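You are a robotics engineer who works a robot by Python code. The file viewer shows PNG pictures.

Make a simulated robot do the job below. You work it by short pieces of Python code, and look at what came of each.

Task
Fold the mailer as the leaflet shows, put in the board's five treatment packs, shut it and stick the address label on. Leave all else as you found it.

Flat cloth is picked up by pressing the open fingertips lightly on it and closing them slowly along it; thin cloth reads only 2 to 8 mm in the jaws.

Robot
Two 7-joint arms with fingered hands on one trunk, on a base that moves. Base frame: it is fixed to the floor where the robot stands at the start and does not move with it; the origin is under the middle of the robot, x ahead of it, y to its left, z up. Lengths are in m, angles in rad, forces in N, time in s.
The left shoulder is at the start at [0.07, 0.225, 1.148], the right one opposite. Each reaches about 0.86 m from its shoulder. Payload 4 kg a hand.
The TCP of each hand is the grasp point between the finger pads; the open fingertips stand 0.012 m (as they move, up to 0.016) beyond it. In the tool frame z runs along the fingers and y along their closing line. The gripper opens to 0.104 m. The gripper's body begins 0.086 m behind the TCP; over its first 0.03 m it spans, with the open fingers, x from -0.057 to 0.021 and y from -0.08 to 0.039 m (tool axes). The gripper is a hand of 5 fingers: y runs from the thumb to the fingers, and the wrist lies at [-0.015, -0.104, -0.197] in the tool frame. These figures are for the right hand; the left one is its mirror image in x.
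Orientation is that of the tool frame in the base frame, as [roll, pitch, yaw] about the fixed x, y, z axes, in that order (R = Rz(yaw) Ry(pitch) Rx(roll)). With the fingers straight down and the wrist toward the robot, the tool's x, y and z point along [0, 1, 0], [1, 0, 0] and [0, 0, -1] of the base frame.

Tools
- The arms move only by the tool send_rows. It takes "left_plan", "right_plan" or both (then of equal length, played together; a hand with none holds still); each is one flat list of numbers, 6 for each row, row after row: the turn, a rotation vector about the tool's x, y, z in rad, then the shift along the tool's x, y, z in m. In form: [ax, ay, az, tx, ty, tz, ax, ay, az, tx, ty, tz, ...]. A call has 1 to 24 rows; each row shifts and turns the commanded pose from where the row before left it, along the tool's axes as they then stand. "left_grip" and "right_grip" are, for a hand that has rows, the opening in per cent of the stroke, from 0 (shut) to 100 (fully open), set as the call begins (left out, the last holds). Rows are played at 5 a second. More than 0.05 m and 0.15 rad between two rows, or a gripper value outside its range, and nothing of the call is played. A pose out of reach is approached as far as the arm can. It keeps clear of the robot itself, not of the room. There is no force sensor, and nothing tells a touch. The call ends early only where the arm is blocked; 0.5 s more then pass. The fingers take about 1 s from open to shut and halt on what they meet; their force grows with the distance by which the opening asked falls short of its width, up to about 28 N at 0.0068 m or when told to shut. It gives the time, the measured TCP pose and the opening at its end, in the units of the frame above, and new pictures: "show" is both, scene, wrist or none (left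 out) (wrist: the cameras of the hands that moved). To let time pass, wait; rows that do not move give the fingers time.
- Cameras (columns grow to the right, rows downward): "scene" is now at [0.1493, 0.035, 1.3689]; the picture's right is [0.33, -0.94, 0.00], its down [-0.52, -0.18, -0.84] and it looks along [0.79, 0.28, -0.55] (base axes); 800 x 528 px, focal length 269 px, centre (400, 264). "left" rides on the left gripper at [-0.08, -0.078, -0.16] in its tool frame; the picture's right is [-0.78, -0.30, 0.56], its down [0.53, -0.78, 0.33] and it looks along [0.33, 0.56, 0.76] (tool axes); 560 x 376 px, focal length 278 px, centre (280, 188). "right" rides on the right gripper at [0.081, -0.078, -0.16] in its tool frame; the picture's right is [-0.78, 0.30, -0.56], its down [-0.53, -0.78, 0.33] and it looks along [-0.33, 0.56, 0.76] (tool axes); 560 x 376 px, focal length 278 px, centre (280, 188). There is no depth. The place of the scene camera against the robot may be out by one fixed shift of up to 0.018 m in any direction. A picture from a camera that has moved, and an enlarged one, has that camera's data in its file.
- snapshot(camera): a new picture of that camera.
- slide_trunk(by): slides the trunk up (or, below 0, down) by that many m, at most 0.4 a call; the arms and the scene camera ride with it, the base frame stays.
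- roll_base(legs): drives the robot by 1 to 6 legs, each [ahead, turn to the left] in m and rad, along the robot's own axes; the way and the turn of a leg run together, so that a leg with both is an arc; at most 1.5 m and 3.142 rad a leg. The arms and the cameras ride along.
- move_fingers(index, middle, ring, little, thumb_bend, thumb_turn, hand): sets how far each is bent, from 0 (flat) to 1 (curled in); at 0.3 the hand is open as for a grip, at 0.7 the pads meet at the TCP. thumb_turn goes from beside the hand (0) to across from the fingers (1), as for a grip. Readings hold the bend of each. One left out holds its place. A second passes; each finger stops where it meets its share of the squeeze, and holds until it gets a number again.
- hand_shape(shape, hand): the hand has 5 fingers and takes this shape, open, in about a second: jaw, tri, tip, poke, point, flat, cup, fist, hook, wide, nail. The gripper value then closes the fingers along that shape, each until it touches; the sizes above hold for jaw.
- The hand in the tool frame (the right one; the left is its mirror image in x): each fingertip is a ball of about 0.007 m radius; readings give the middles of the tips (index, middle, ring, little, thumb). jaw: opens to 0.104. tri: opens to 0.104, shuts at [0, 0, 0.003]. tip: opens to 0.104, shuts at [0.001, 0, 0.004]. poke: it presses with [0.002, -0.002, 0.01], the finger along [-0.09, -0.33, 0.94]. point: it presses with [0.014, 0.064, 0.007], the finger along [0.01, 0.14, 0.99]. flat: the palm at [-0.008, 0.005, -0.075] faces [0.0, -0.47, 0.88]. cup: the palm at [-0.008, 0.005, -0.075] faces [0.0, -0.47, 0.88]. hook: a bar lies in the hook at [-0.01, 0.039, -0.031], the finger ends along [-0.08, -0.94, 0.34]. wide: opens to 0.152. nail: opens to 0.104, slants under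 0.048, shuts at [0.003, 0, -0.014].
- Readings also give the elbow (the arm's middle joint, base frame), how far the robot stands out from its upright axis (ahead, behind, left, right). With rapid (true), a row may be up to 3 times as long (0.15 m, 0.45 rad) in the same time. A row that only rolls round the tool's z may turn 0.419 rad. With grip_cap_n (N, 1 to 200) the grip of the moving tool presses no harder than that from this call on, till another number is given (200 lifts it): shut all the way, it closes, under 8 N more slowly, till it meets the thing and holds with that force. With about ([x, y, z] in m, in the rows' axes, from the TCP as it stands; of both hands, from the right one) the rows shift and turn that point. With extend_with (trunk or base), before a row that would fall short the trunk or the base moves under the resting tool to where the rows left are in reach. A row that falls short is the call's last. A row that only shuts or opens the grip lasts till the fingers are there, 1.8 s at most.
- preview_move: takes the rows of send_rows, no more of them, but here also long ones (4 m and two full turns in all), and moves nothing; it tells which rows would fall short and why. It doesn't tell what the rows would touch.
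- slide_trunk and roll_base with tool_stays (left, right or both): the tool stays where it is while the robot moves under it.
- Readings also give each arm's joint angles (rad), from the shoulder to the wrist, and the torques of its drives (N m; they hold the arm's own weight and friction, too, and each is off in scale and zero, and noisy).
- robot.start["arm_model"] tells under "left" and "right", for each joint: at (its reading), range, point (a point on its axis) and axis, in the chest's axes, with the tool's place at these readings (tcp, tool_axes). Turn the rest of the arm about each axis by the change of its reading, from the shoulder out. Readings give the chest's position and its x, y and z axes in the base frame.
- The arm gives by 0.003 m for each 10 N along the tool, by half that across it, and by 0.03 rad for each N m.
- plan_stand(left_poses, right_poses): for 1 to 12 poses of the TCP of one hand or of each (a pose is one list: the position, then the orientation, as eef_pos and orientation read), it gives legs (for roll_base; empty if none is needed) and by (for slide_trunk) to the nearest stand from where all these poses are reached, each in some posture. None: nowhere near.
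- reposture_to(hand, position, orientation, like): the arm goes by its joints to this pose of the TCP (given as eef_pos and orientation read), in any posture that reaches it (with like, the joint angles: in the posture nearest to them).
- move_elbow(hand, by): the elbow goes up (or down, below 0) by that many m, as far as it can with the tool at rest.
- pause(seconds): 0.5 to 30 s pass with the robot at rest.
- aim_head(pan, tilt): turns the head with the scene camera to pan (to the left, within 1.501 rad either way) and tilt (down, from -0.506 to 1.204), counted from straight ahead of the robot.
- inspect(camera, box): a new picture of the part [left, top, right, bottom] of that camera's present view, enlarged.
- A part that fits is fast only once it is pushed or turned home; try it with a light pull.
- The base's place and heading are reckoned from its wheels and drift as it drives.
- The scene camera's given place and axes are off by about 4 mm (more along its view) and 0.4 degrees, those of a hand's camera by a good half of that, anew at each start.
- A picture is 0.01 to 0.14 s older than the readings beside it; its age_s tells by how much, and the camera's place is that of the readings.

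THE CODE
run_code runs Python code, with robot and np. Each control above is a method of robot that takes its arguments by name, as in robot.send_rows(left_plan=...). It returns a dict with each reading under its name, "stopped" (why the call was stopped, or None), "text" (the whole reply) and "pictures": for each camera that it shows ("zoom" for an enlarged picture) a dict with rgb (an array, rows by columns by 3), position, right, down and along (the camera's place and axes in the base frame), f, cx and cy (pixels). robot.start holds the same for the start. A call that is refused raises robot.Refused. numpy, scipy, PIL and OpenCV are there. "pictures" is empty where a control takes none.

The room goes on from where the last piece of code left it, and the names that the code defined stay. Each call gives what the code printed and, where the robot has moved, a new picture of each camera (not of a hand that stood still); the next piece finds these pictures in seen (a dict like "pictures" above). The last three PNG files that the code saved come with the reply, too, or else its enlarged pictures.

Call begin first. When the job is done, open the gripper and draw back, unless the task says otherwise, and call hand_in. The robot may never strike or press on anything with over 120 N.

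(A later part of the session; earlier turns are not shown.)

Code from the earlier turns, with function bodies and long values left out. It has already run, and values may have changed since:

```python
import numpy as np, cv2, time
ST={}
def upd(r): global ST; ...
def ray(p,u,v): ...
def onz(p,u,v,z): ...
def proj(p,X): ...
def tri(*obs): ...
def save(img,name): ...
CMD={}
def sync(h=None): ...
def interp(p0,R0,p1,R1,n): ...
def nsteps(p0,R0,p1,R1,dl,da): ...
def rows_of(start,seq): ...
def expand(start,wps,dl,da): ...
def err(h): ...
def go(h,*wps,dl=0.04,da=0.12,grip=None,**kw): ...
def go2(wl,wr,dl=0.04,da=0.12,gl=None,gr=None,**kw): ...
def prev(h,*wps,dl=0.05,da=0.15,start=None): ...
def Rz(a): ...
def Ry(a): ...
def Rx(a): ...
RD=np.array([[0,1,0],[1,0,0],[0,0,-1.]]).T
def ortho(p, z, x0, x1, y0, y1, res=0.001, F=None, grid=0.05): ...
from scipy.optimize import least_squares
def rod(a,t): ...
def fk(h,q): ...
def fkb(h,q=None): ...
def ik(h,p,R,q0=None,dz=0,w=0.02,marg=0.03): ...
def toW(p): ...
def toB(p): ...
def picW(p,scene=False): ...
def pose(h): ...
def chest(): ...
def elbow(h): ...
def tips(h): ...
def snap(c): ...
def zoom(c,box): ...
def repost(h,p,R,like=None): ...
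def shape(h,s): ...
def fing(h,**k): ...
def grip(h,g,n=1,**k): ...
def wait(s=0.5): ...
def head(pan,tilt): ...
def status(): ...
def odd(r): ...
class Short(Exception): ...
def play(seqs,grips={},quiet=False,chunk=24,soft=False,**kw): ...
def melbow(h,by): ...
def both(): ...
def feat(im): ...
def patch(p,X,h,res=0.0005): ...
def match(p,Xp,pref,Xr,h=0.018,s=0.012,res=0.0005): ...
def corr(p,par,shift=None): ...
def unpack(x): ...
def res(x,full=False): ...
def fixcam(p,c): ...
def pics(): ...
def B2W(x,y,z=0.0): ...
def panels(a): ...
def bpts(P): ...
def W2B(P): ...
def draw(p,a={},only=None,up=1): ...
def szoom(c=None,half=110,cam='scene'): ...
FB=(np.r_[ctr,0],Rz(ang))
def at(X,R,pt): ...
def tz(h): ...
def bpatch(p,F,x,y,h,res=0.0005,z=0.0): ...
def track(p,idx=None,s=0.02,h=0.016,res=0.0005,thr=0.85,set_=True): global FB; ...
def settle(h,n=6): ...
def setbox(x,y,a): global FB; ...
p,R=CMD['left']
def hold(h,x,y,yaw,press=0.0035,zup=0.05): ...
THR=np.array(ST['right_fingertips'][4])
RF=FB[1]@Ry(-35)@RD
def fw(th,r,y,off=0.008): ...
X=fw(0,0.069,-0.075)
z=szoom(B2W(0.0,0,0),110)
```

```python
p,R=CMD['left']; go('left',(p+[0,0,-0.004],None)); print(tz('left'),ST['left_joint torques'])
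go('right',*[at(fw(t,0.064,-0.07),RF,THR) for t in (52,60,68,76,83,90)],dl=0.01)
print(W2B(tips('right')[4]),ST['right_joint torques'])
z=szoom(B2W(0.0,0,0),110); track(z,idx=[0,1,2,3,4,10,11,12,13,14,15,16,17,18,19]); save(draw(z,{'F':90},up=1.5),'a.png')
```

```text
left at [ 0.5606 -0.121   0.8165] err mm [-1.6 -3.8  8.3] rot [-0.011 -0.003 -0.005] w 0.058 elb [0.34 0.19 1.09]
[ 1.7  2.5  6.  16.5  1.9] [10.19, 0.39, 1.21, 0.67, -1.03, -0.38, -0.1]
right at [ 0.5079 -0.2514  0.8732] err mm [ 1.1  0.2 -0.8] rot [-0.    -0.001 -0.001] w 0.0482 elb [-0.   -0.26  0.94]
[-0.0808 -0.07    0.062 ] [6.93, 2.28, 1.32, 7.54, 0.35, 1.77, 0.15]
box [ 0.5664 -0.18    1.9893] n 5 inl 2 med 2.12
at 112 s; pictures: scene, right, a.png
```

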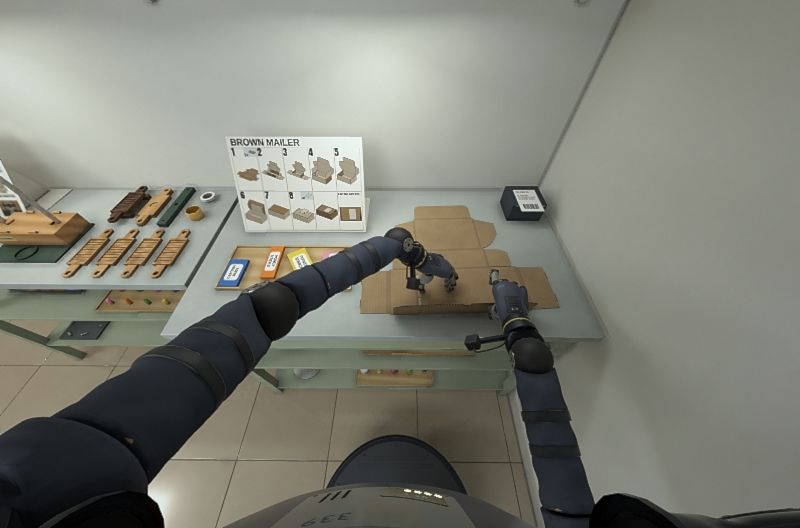

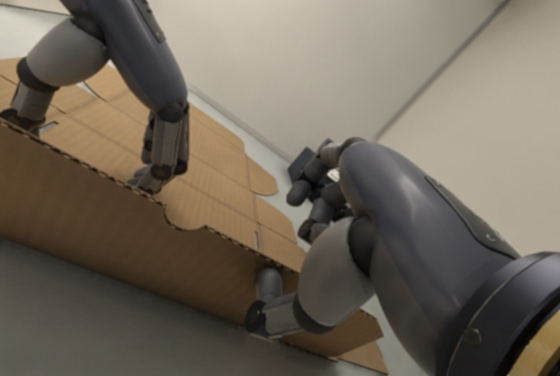

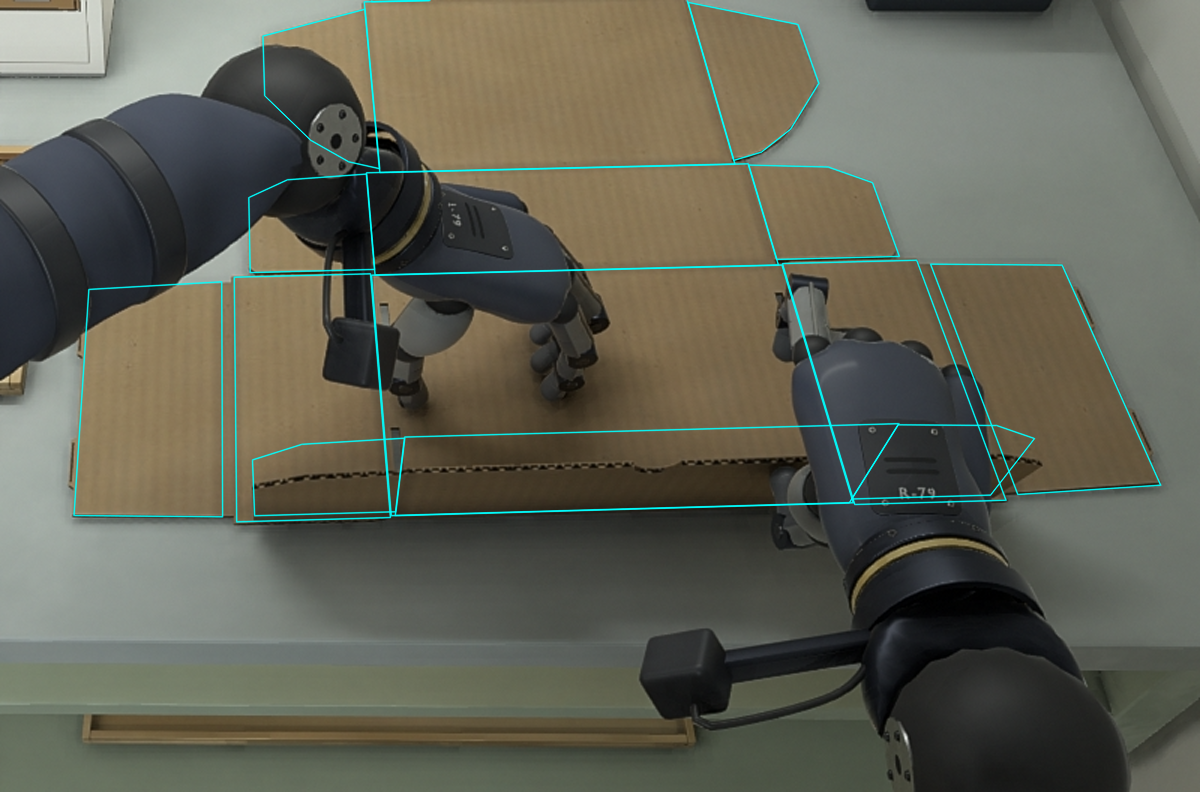

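```python
src=r'''
ANG={}
def ppt(name,x,y,a=None,dz=0.0):
    T=panels(ANG if a is None else a)[1][name]
    return bpts((T@np.array([x/1000,y/1000,dz,1]))[:3])
def fit(obs,free,box=False,set_=True):
    # obs: (pic, panel, x_mm, y_mm, u, v)
    global FB
    FBs=FB;a0=np.degrees(np.arctan2(FB[1][1,0],FB[1][0,0]))
    def app(q):
        global FB
        a=dict(ANG);a.update(dict(zip(free,q)))
        if box: FB=(FBs[0]+[q[-3]/1000,q[-2]/1000,0],Rz(a0+q[-1]))
        return a
    def f(q):
        a=app(q);out=[]
        for p,n,x,y,u,v in obs:
            X=ppt(n,x,y,a);out+=list((proj(p,X)-[u,v])/p['f']*np.linalg.norm(X-p['position'])*1000)
        return np.array(out)
    q0=[ANG.get(k,0) for k in free]+([0,0,0] if box else [])
    r=least_squares(f,q0);e=f(r.x).reshape(-1,2);a=app(r.x)
    print({k:round(float(a[k]),1) for k in free},'box',FB[0][:2],round(np.degrees(np.arctan2(FB[1][1,0],FB[1][0,0])),2),'res mm',np.linalg.norm(e,axis=1).round(1))
    if set_: ANG.update(a)
    else: FB=FBs
'''
open('h9.py','w').write(src); exec(src)
ANG['F']=80
fit([(z,'F',-151,10,633/1.5,465/1.5),(z,'EFl',-134,184,255/1.5,486/1.5),(z,'EFr',-134,-184,1042/1.5,462/1.5)],['F'])
p,R=CMD['right']
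go('right',(p+[-0.035,0,-0.008],None),dl=0.007)
wait(1)
z=szoom(B2W(0.0,0,0),110); save(draw(z,{},up=1.5),'a.png')
```

```text
{'F': 77.7} box [ 0.5664 -0.18  ] 1.99 res mm [1.7 1.  0.8]
right at [ 0.4739 -0.2514  0.8656] err mm [ 2.   0.2 -0.4] rot [-0.002  0.    -0.002] w 0.0486 elb [-0.03 -0.26  0.96]
at 116 s; pictures: scene, right, a.png
```

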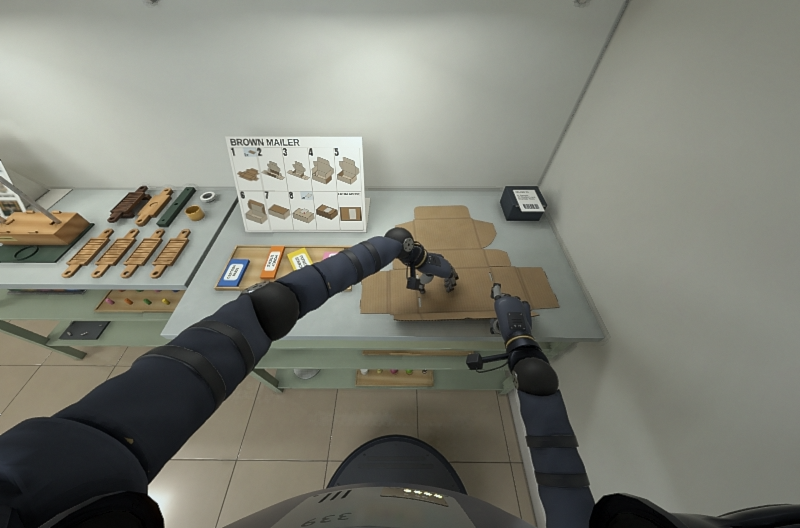

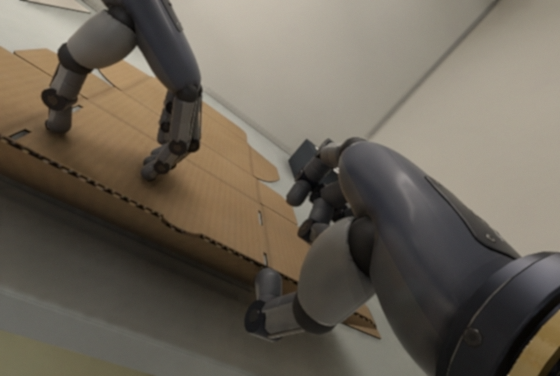

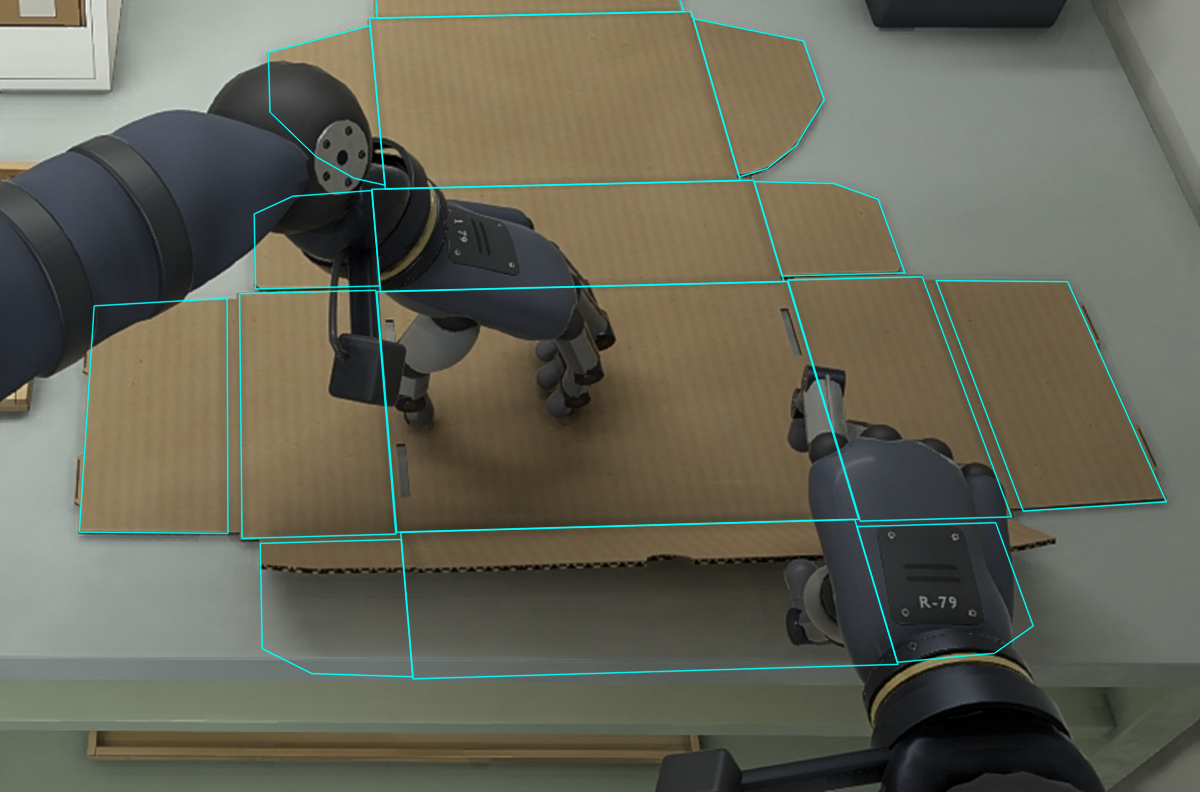

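```python
FLAT=[0,1,2,3,4,5,6,7,8,9,10,11,12,13,14,15,16,17,18,19,25]
track(z,idx=FLAT)
fit([(z,'F',-151,10,647/1.5,563/1.5),(z,'EFl',-134,184,262/1.5,567/1.5),(z,'EFr',-134,-184,1056/1.5,540/1.5)],['F'])
print(W2B(tips('right')[4]))
p,R=CMD['right']
go('right',(p+[-0.012,0,-0.008],None),dl=0.007)
wait(8)
z=szoom(B2W(0.0,0,0),110); save(draw(z,ANG,up=1.5),'a.png')
```

```text
box [ 0.5667 -0.1803  2.1586] n 14 inl 12 med 0.31
{'F': 49.6} box [ 0.5667 -0.1803] 2.16 res mm [1.2 0.7 0.8]
[-0.1294 -0.0643  0.0542]
right at [ 0.4614 -0.2514  0.8573] err mm [ 1.6  0.2 -0.7] rot [-0.002 -0.001 -0.002] w 0.0484 elb [-0.05 -0.26  0.96]
at 125 s; pictures: scene, right, a.png
```

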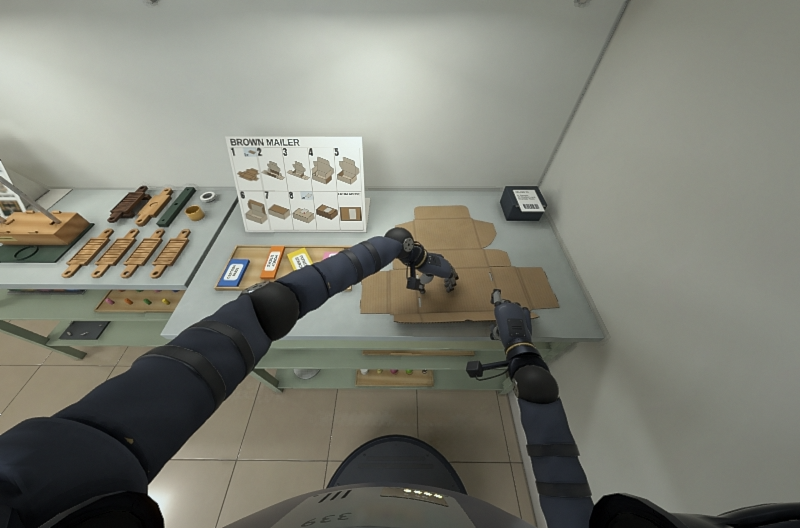

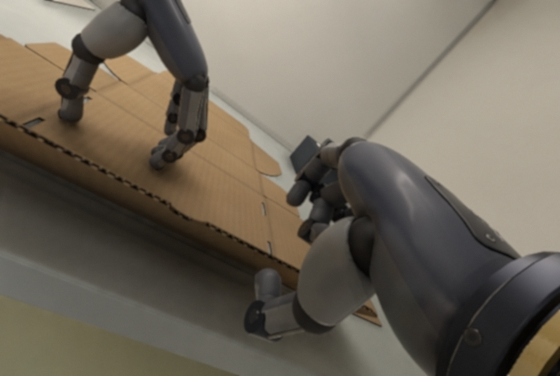

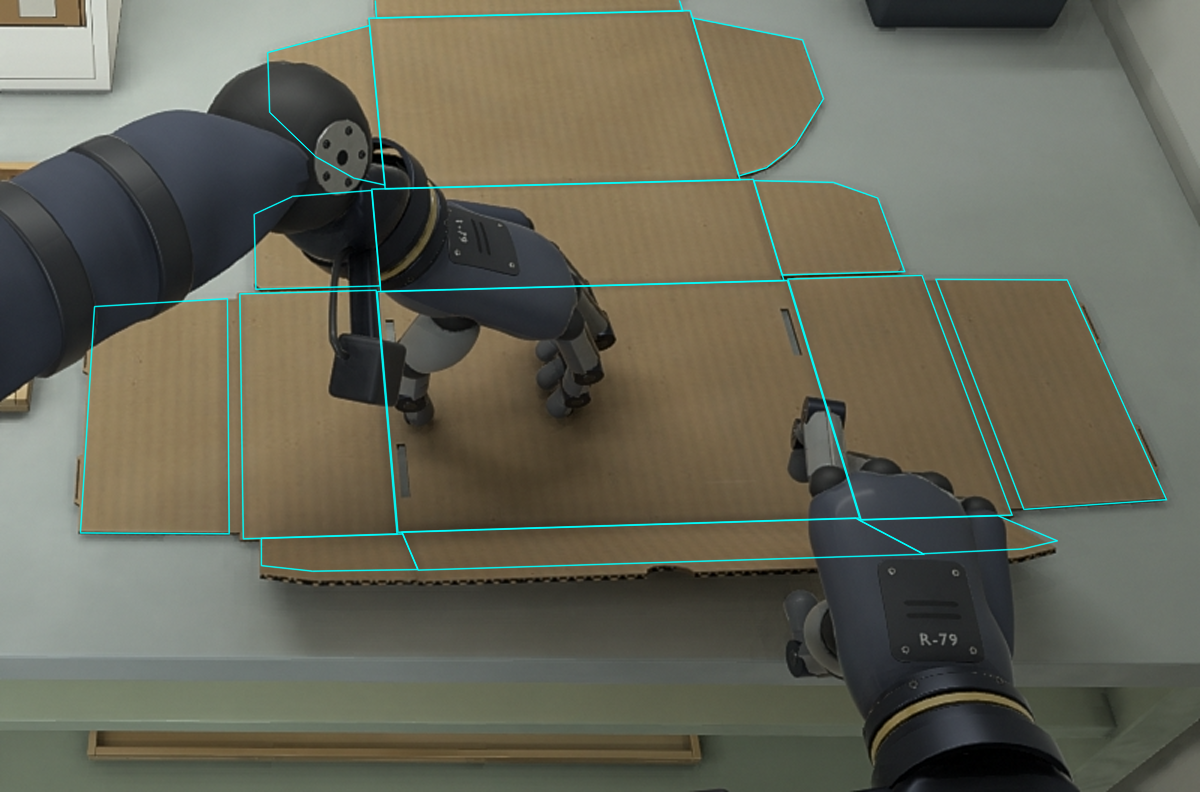

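```python
ANG['F']=46
p,R=CMD['right']
go('right',(p+[-0.04,0,0.0],None),(p+[-0.06,0,0.06],RD))
def pointer(h):
    shape(h,'point'); settle(h); fing(h,index=0.0); settle(h); print(ST[h+'_bend'],ST[h+'_fingertips'])
    return np.array(ST[h+'_fingertips'][0])
PR=pointer('right')
p,R=CMD['left']; go('left',(p+[0,0,0.04],None),dl=0.015); sync('left')
grip('left',95,n=3); settle('left')
hold('left',0.025,0.04,-80,press=0.005,zup=0.02)
print(W2B(tips('left')))
RP=FB[1]@RD
sync('right')
go('right',at(fw(46,0.064,0.025,0.03)+[0,0,0.005],RP,PR))
```

```text
right at [ 0.4029 -0.2509  0.9177] err mm [ 3.1  0.7 -0.3] rot [-0.002  0.002 -0.001] w 0.0484 elb [ 0.04 -0.33  0.95]
[0.0, 1.0, 1.0, 1.0, 0.99, 0.87] [[0.0118, 0.096, -0.0247], [-0.0096, -0.0066, -0.0568], [-0.025, -0.0088, -0.0612], [-0.037, -0.0097, -0.067], [0.0178, 0.0309, -0.0268]]
left at [ 0.561  -0.1186  0.8462] err mm [-1.2 -1.4 -2. ] rot [-0.002  0.006 -0.001] w 0.0612 elb [0.35 0.21 1.1 ]
left at [ 0.5619 -0.1186  0.8473] err mm [0.9 0.  1.1] rot [-0.002  0.001 -0.004] w 0.0952 elb [0.35 0.21 1.1 ]
left at [ 0.5892 -0.1398  0.8133] err mm [-0.9 -0.4  3. ] rot [-0.004 -0.007 -0.007] w 0.0943 elb [0.35 0.14 1.11]
tips [-1.7 -1.3  2.8 20.2  0.1]
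[[ 0.0278 -0.0167  0.0053]
 [ 0.044  -0.0137  0.0057]
 [ 0.0593 -0.0109  0.0098]
 [ 0.075  -0.0069  0.0272]
 [ 0.015   0.0957  0.0071]]
right at [ 0.331  -0.1743  0.8081] err mm [ 1.8  1.7 -0.6] rot [ 0.005 -0.004 -0.007] w 0.0515 elb [-0.06 -0.3   0.97]
at 138 s; pictures: scene, right, left
```

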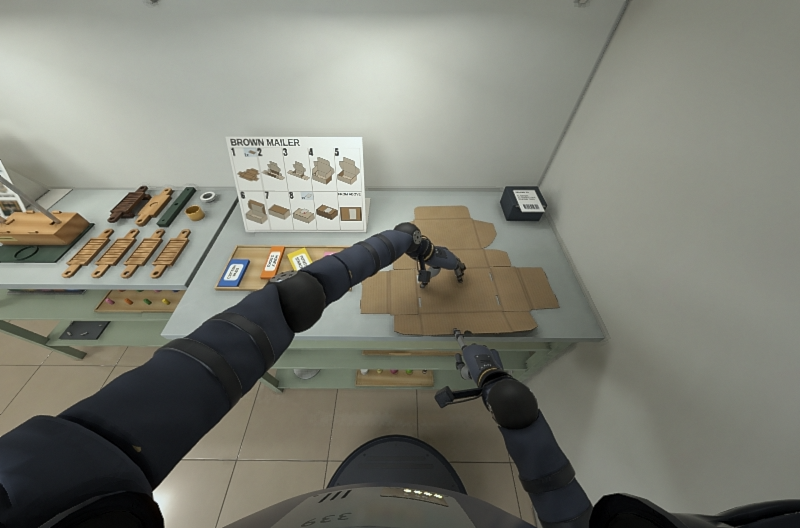

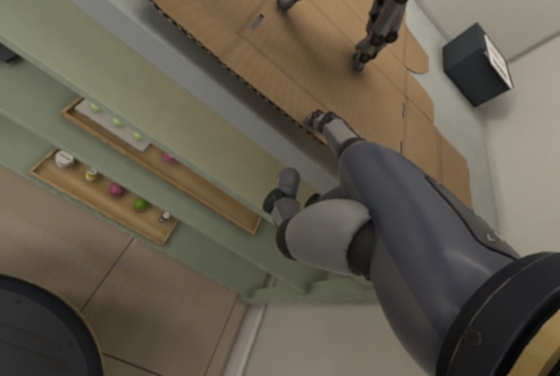

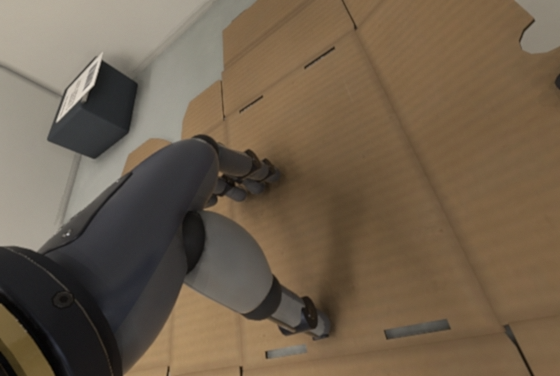

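```python
z=szoom(B2W(0.0,0,0),110); track(z,idx=FLAT); save(draw(z,{'F':20},up=1.5),'a.png')
print(W2B(tips('right')))
wait(15)
z2=szoom(B2W(0.0,0,0),110); save(draw(z2,{'F':20},up=1.5),'b.png')
```

```text
box [ 0.5666 -0.1803  2.1611] n 14 inl 13 med 0.05
[[-0.1379  0.0245  0.0309]
 [-0.2421  0.005   0.0606]
 [-0.2445 -0.0104  0.0649]
 [-0.2455 -0.0224  0.0707]
 [-0.2043  0.0323  0.0309]]
at 153 s; pictures: scene, right, a.png, b.png
```

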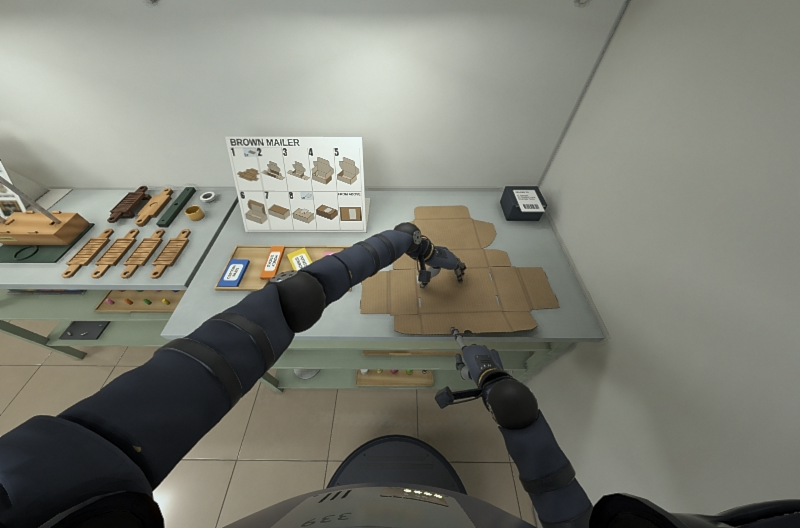

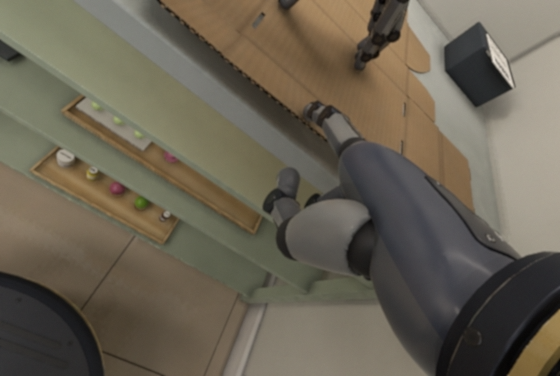

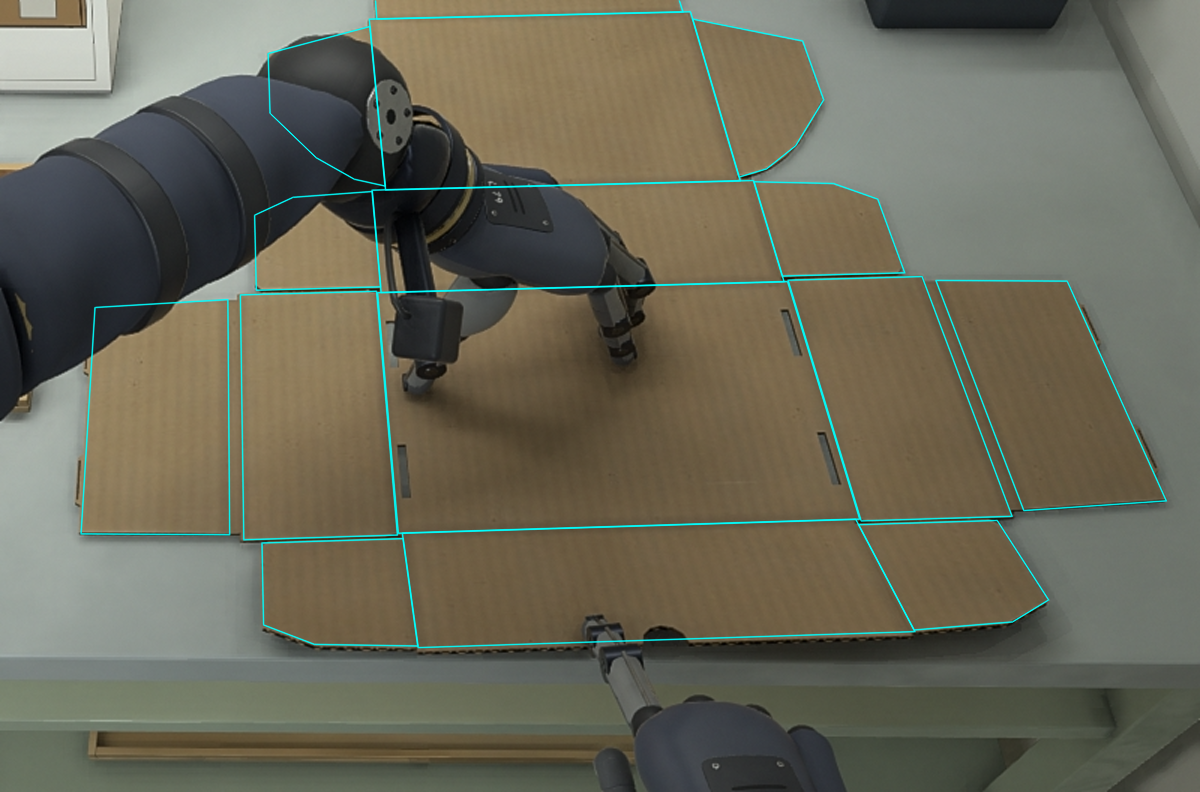

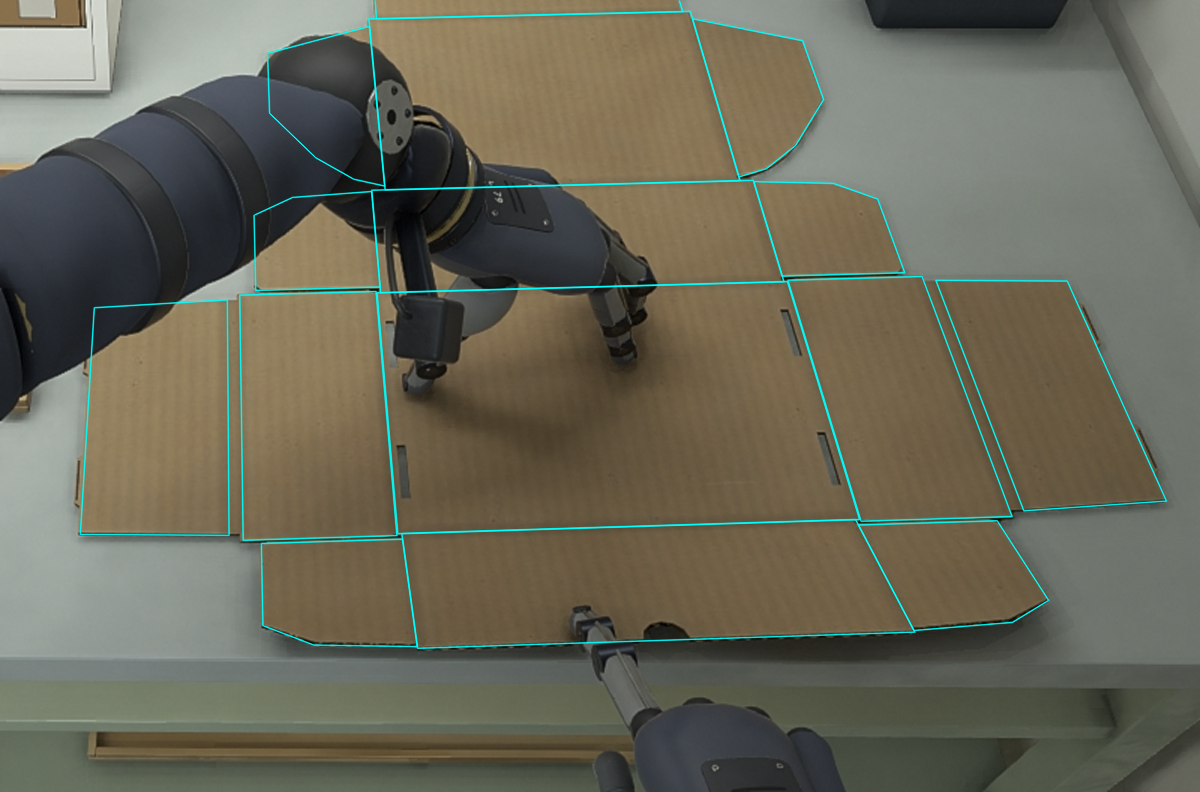

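```python
go('right',at(B2W(-0.155,0.025,0.075),RP,PR),at(B2W(-0.18,0.025,0.07),RP,PR),dl=0.015)
wait(1)
print(ST['right_bend'],ST['right_fingertips'][0])
z=szoom(B2W(0.0,0,0),110); save(draw(z,{'F':46},up=1.5),'a.png')
go('right',at(B2W(-0.18,0.025,0.022),RP,PR),dl=0.02)
```

```text
right at [ 0.2906 -0.177   0.8478] err mm [ 0.3  0.5 -1.7] rot [ 0.006  0.002 -0.005] w 0.0509 elb [-0.1  -0.3   0.99]
[0.0, 1.0, 1.0, 1.0, 0.99, 0.87] [0.0109, 0.0956, -0.0245]
right at [ 0.2913 -0.1769  0.8002] err mm [ 1.   0.6 -1.3] rot [ 0.006  0.002 -0.006] w 0.0509 elb [-0.1 -0.3  1. ]
at 157 s; pictures: scene, right, a.png
```

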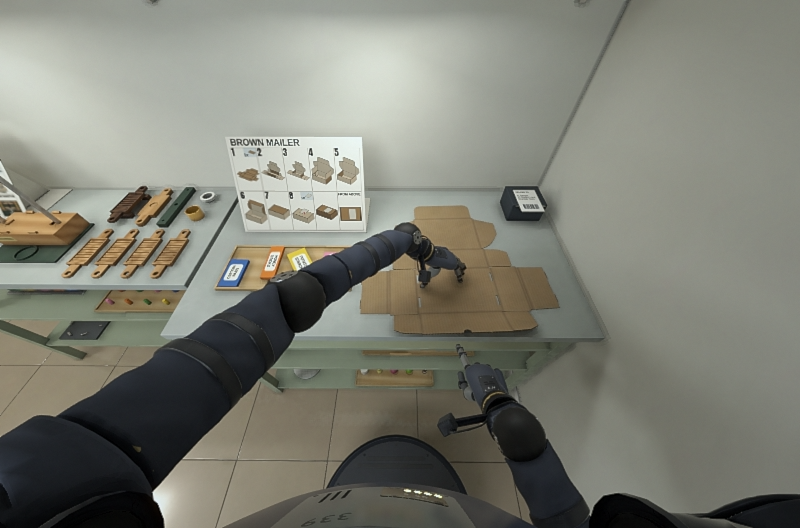

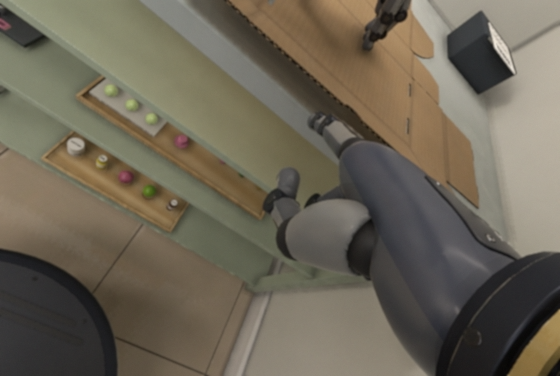

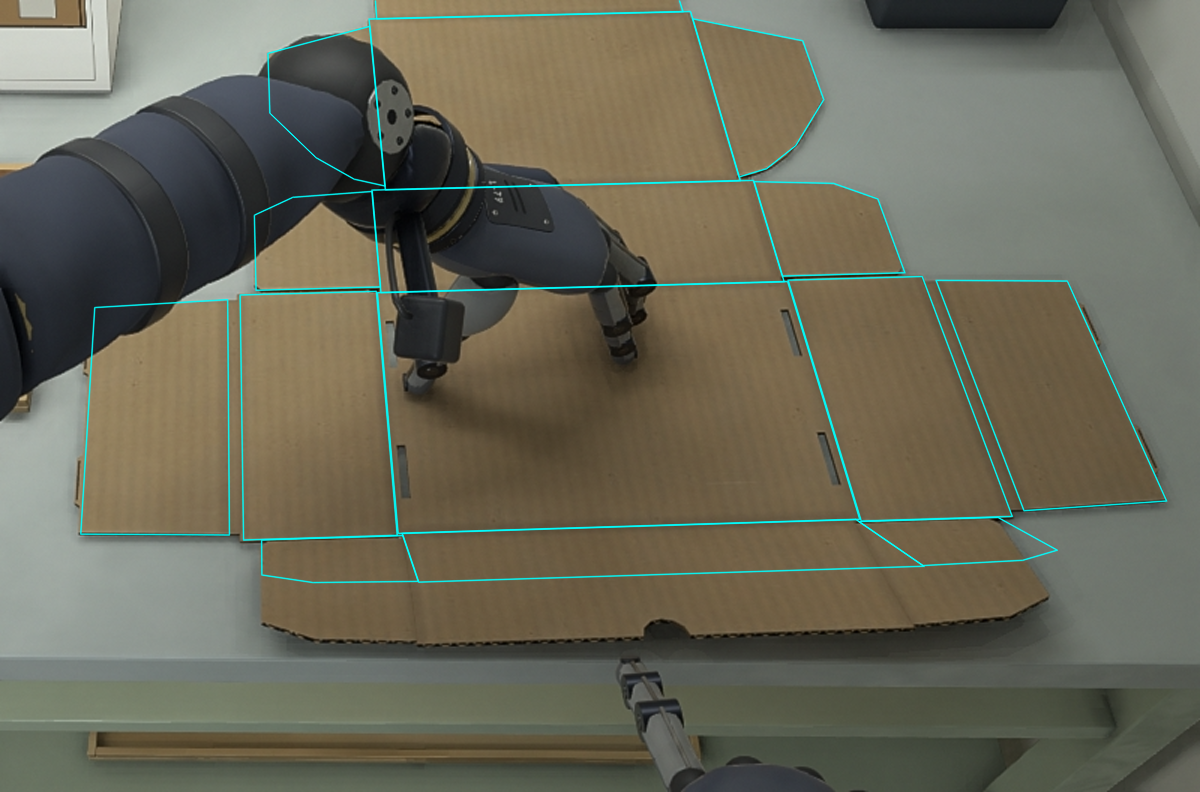

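```python
go('right',at(B2W(-0.165,0.025,0.011),RP,PR),at(B2W(-0.138,0.025,0.011),RP,PR),dl=0.01)
go('right',*[at(fw(t,0.062,0.025),RP,PR) for t in range(24,126,7)],at(fw(125,0.062,0.025),RP,PR),dl=0.01)
print(W2B(tips('right')[0]),ST['right_bend'],ST['right_fingertips'][0])
z=szoom(B2W(0.0,0,0),110); track(z,idx=FLAT); save(draw(z,{'F':125},up=1.5),'a.png')
```

```text
right at [ 0.3328 -0.1753  0.789 ] err mm [ 0.5  0.7 -1.5] rot [ 0.006  0.003 -0.003] w 0.0509 elb [-0.06 -0.3   0.97]
right at [ 0.4249 -0.1717  0.8344] err mm [0.7 0.7 0.5] rot [ 0.01  -0.012 -0.012] w 0.0504 elb [ 0.04 -0.29  0.95]
[-0.0454  0.0257  0.055 ] [0.0, 1.0, 1.0, 1.0, 0.99, 0.87] [0.0132, 0.0961, -0.0235]
box [ 0.5693 -0.1795  1.3242] n 12 inl 9 med 0.39
at 162 s; pictures: scene, right, a.png
```

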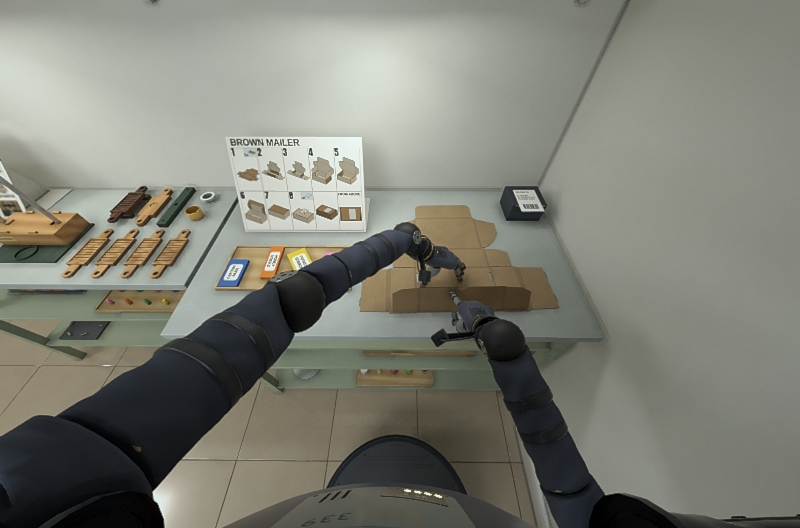

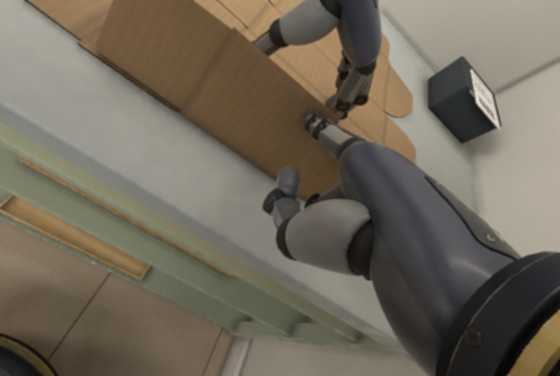

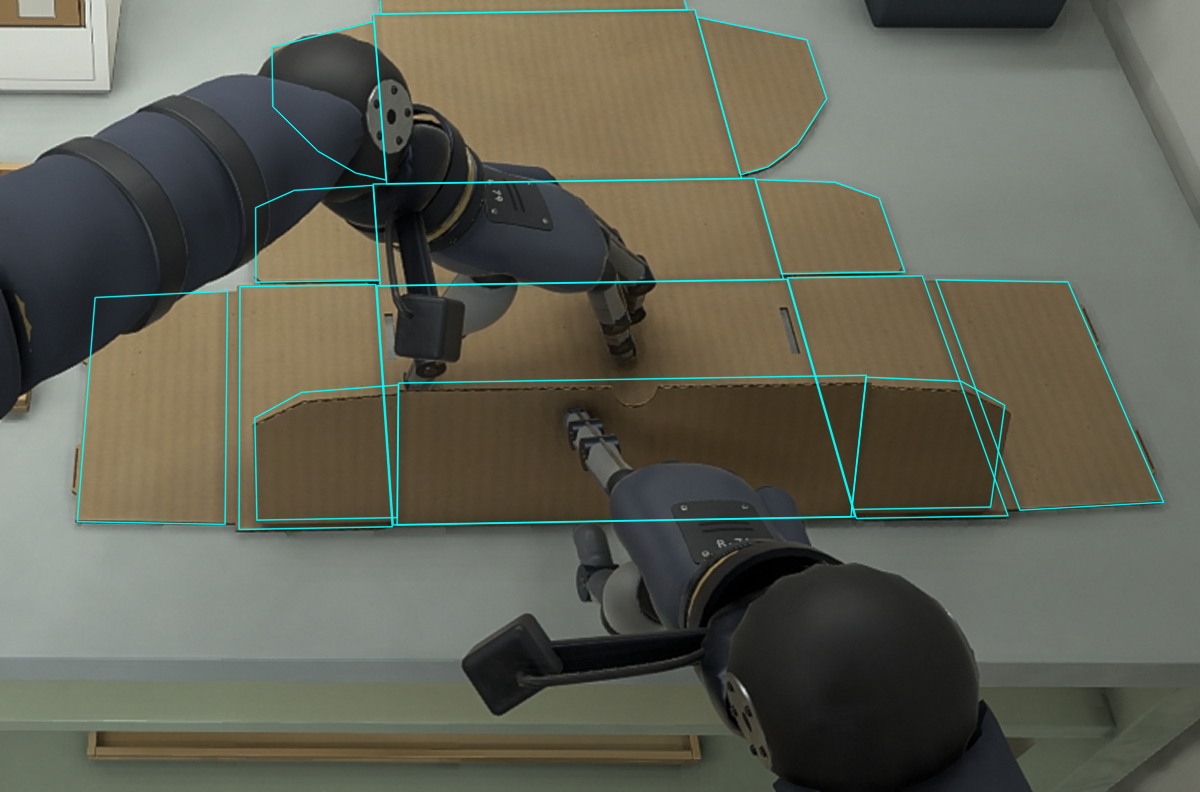

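```python
ANG['F']=120
fit([(z,'F',-151,10,612/1.5,387/1.5),(z,'EFl',-134,184,255/1.5,423/1.5),(z,'EFr',-134,-184,1010/1.5,412/1.5)],['F'])
go('right',*[at(fw(t,0.058,0.025),RP,PR) for t in range(118,60,-8)],at(B2W(-0.16,0.025,0.04),RP,PR),dl=0.01)
wait(2)
z=szoom(B2W(0.0,0,0),110); track(z,idx=FLAT); save(draw(z,{'F':90},up=1.5),'a.png')
```

```text
{'F': 119.3} box [ 0.5693 -0.1795] 1.32 res mm [2.  0.2 0.9]
right at [ 0.3129 -0.1723  0.817 ] err mm [-0.4  1.4 -2.5] rot [ 0.006  0.003 -0.005] w 0.0506 elb [-0.08 -0.31  0.98]
box [ 0.5694 -0.1792  1.1502] n 13 inl 10 med 0.2
at 167 s; pictures: scene, right, a.png
```

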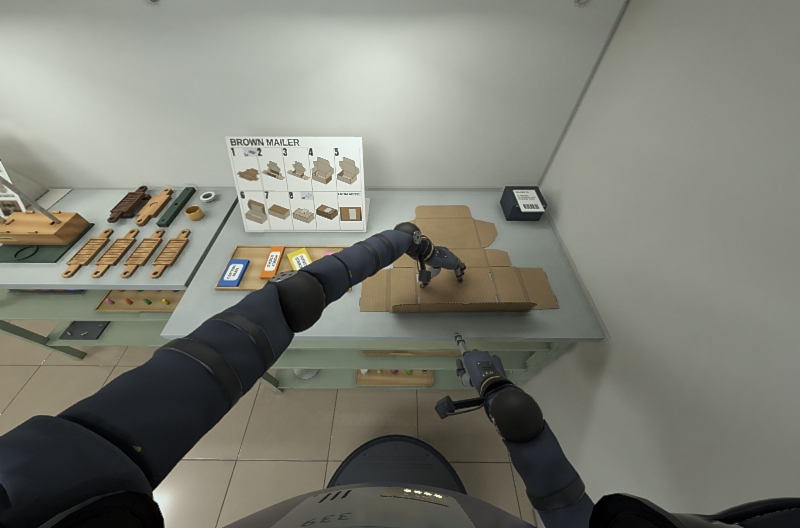

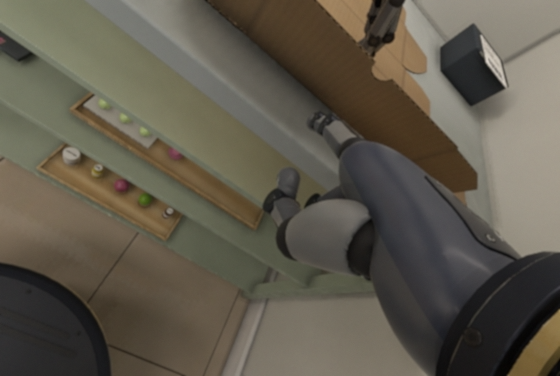

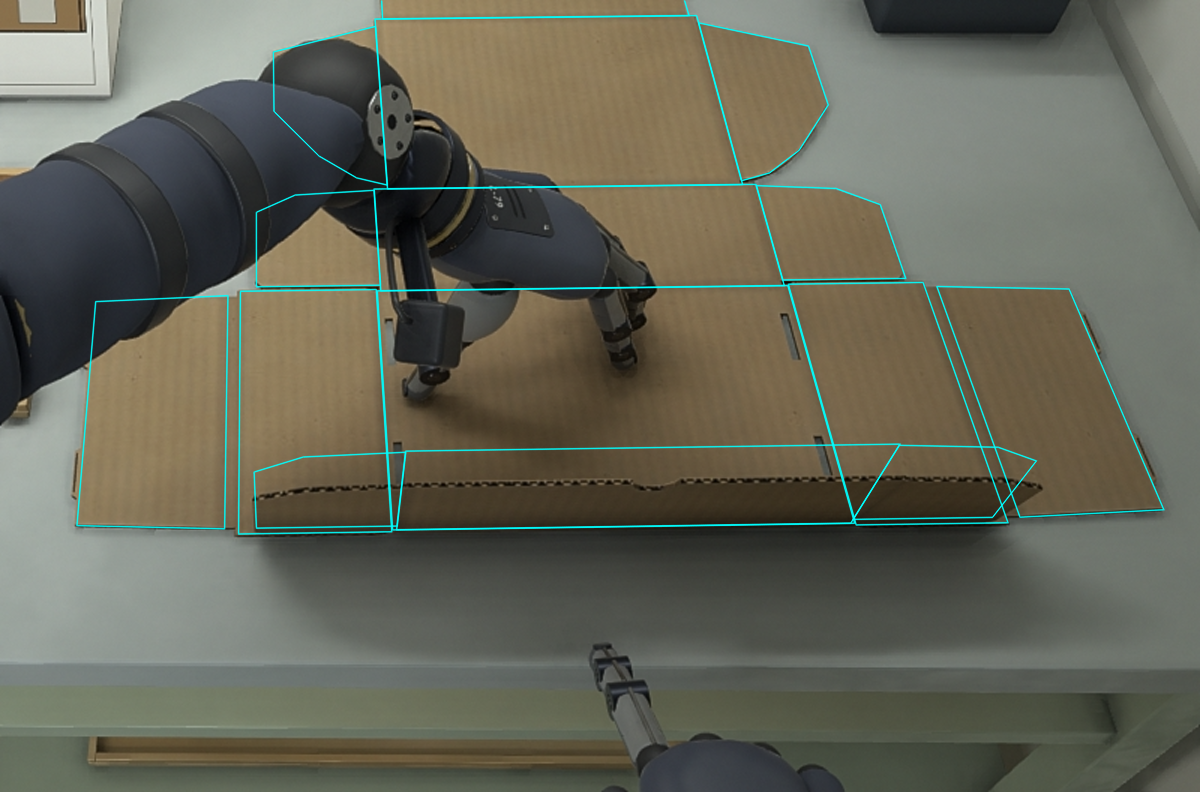

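```python
fit([(z,'F',-151,10,633/1.5,482/1.5),(z,'EFl',-134,184,253/1.5,497/1.5),(z,'EFr',-134,-184,1043/1.5,486/1.5)],['F'])
wait(30)
z=szoom(B2W(0.0,0,0),110); save(draw(z,ANG,up=1.5),'a.png')
```

```text
{'F': 77.6} box [ 0.5694 -0.1792] 1.15 res mm [1.8 0.6 0.6]
at 197 s; pictures: scene, a.png
```

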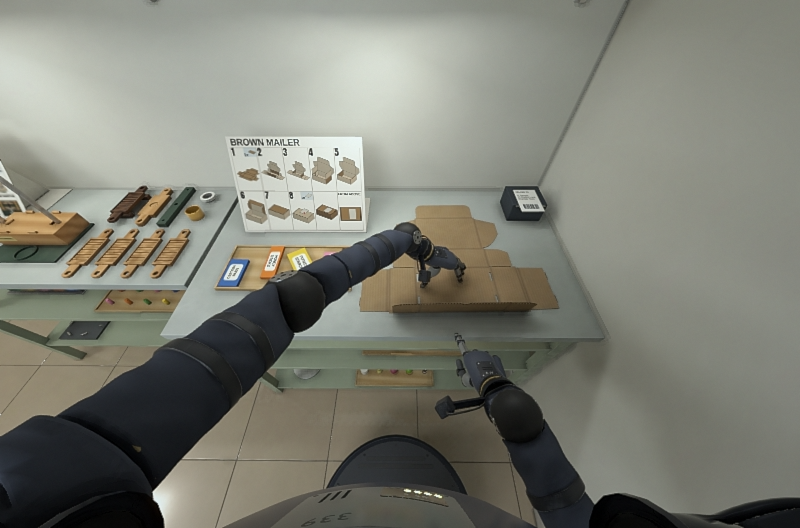

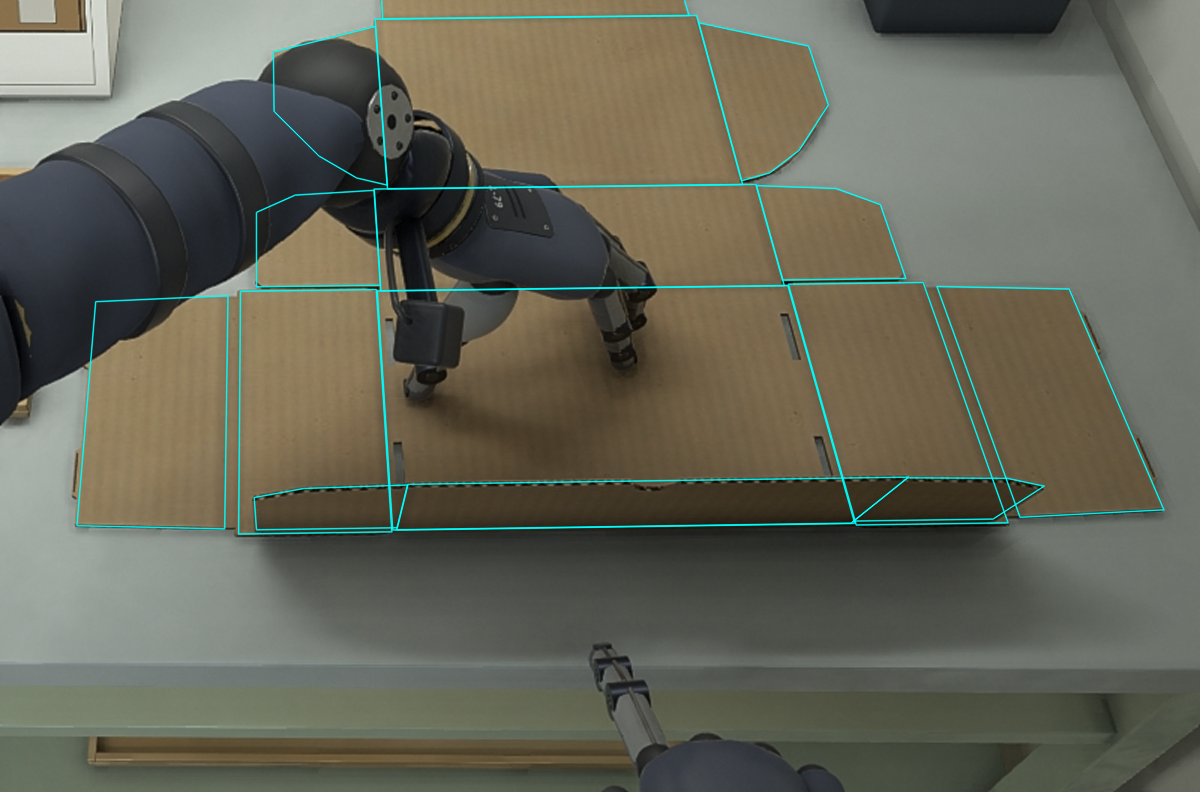

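```python
go('right',at(fw(70,0.058,0.025),RP,PR),*[at(fw(t,0.062,0.025),RP,PR) for t in (78,86,94,102,110,118,126,133,139)],dl=0.012)
print(W2B(tips('right')[0]))
z=szoom(B2W(0.0,0,0),110); track(z,idx=FLAT); save(draw(z,{'F':136},up=1.5),'a.png')
go('right',*[at(fw(t,0.058,0.025),RP,PR) for t in range(130,70,-8)],at(B2W(-0.14,0.025,0.05),RP,PR),dl=0.012)
z2=szoom(B2W(0.0,0,0),110); track(z2,idx=FLAT); save(draw(z2,{'F':90},up=1.5),'b.png')
```

```text
right at [ 0.441  -0.168   0.8256] err mm [1.1 2.2 0.4] rot [ 0.01  -0.013  0.   ] w 0.05 elb [ 0.05 -0.29  0.94]
[-0.0334  0.0269  0.0466]
box [ 0.5705 -0.1793  0.8013] n 11 inl 10 med 0.14
right at [ 0.3354 -0.1709  0.8279] err mm [ 0.7  0.8 -1.6] rot [ 0.008 -0.    -0.004] w 0.0507 elb [-0.05 -0.31  0.97]
box [ 0.5709 -0.1789  0.6892] n 11 inl 11 med 0.24
at 203 s; pictures: scene, right, a.png, b.png
```

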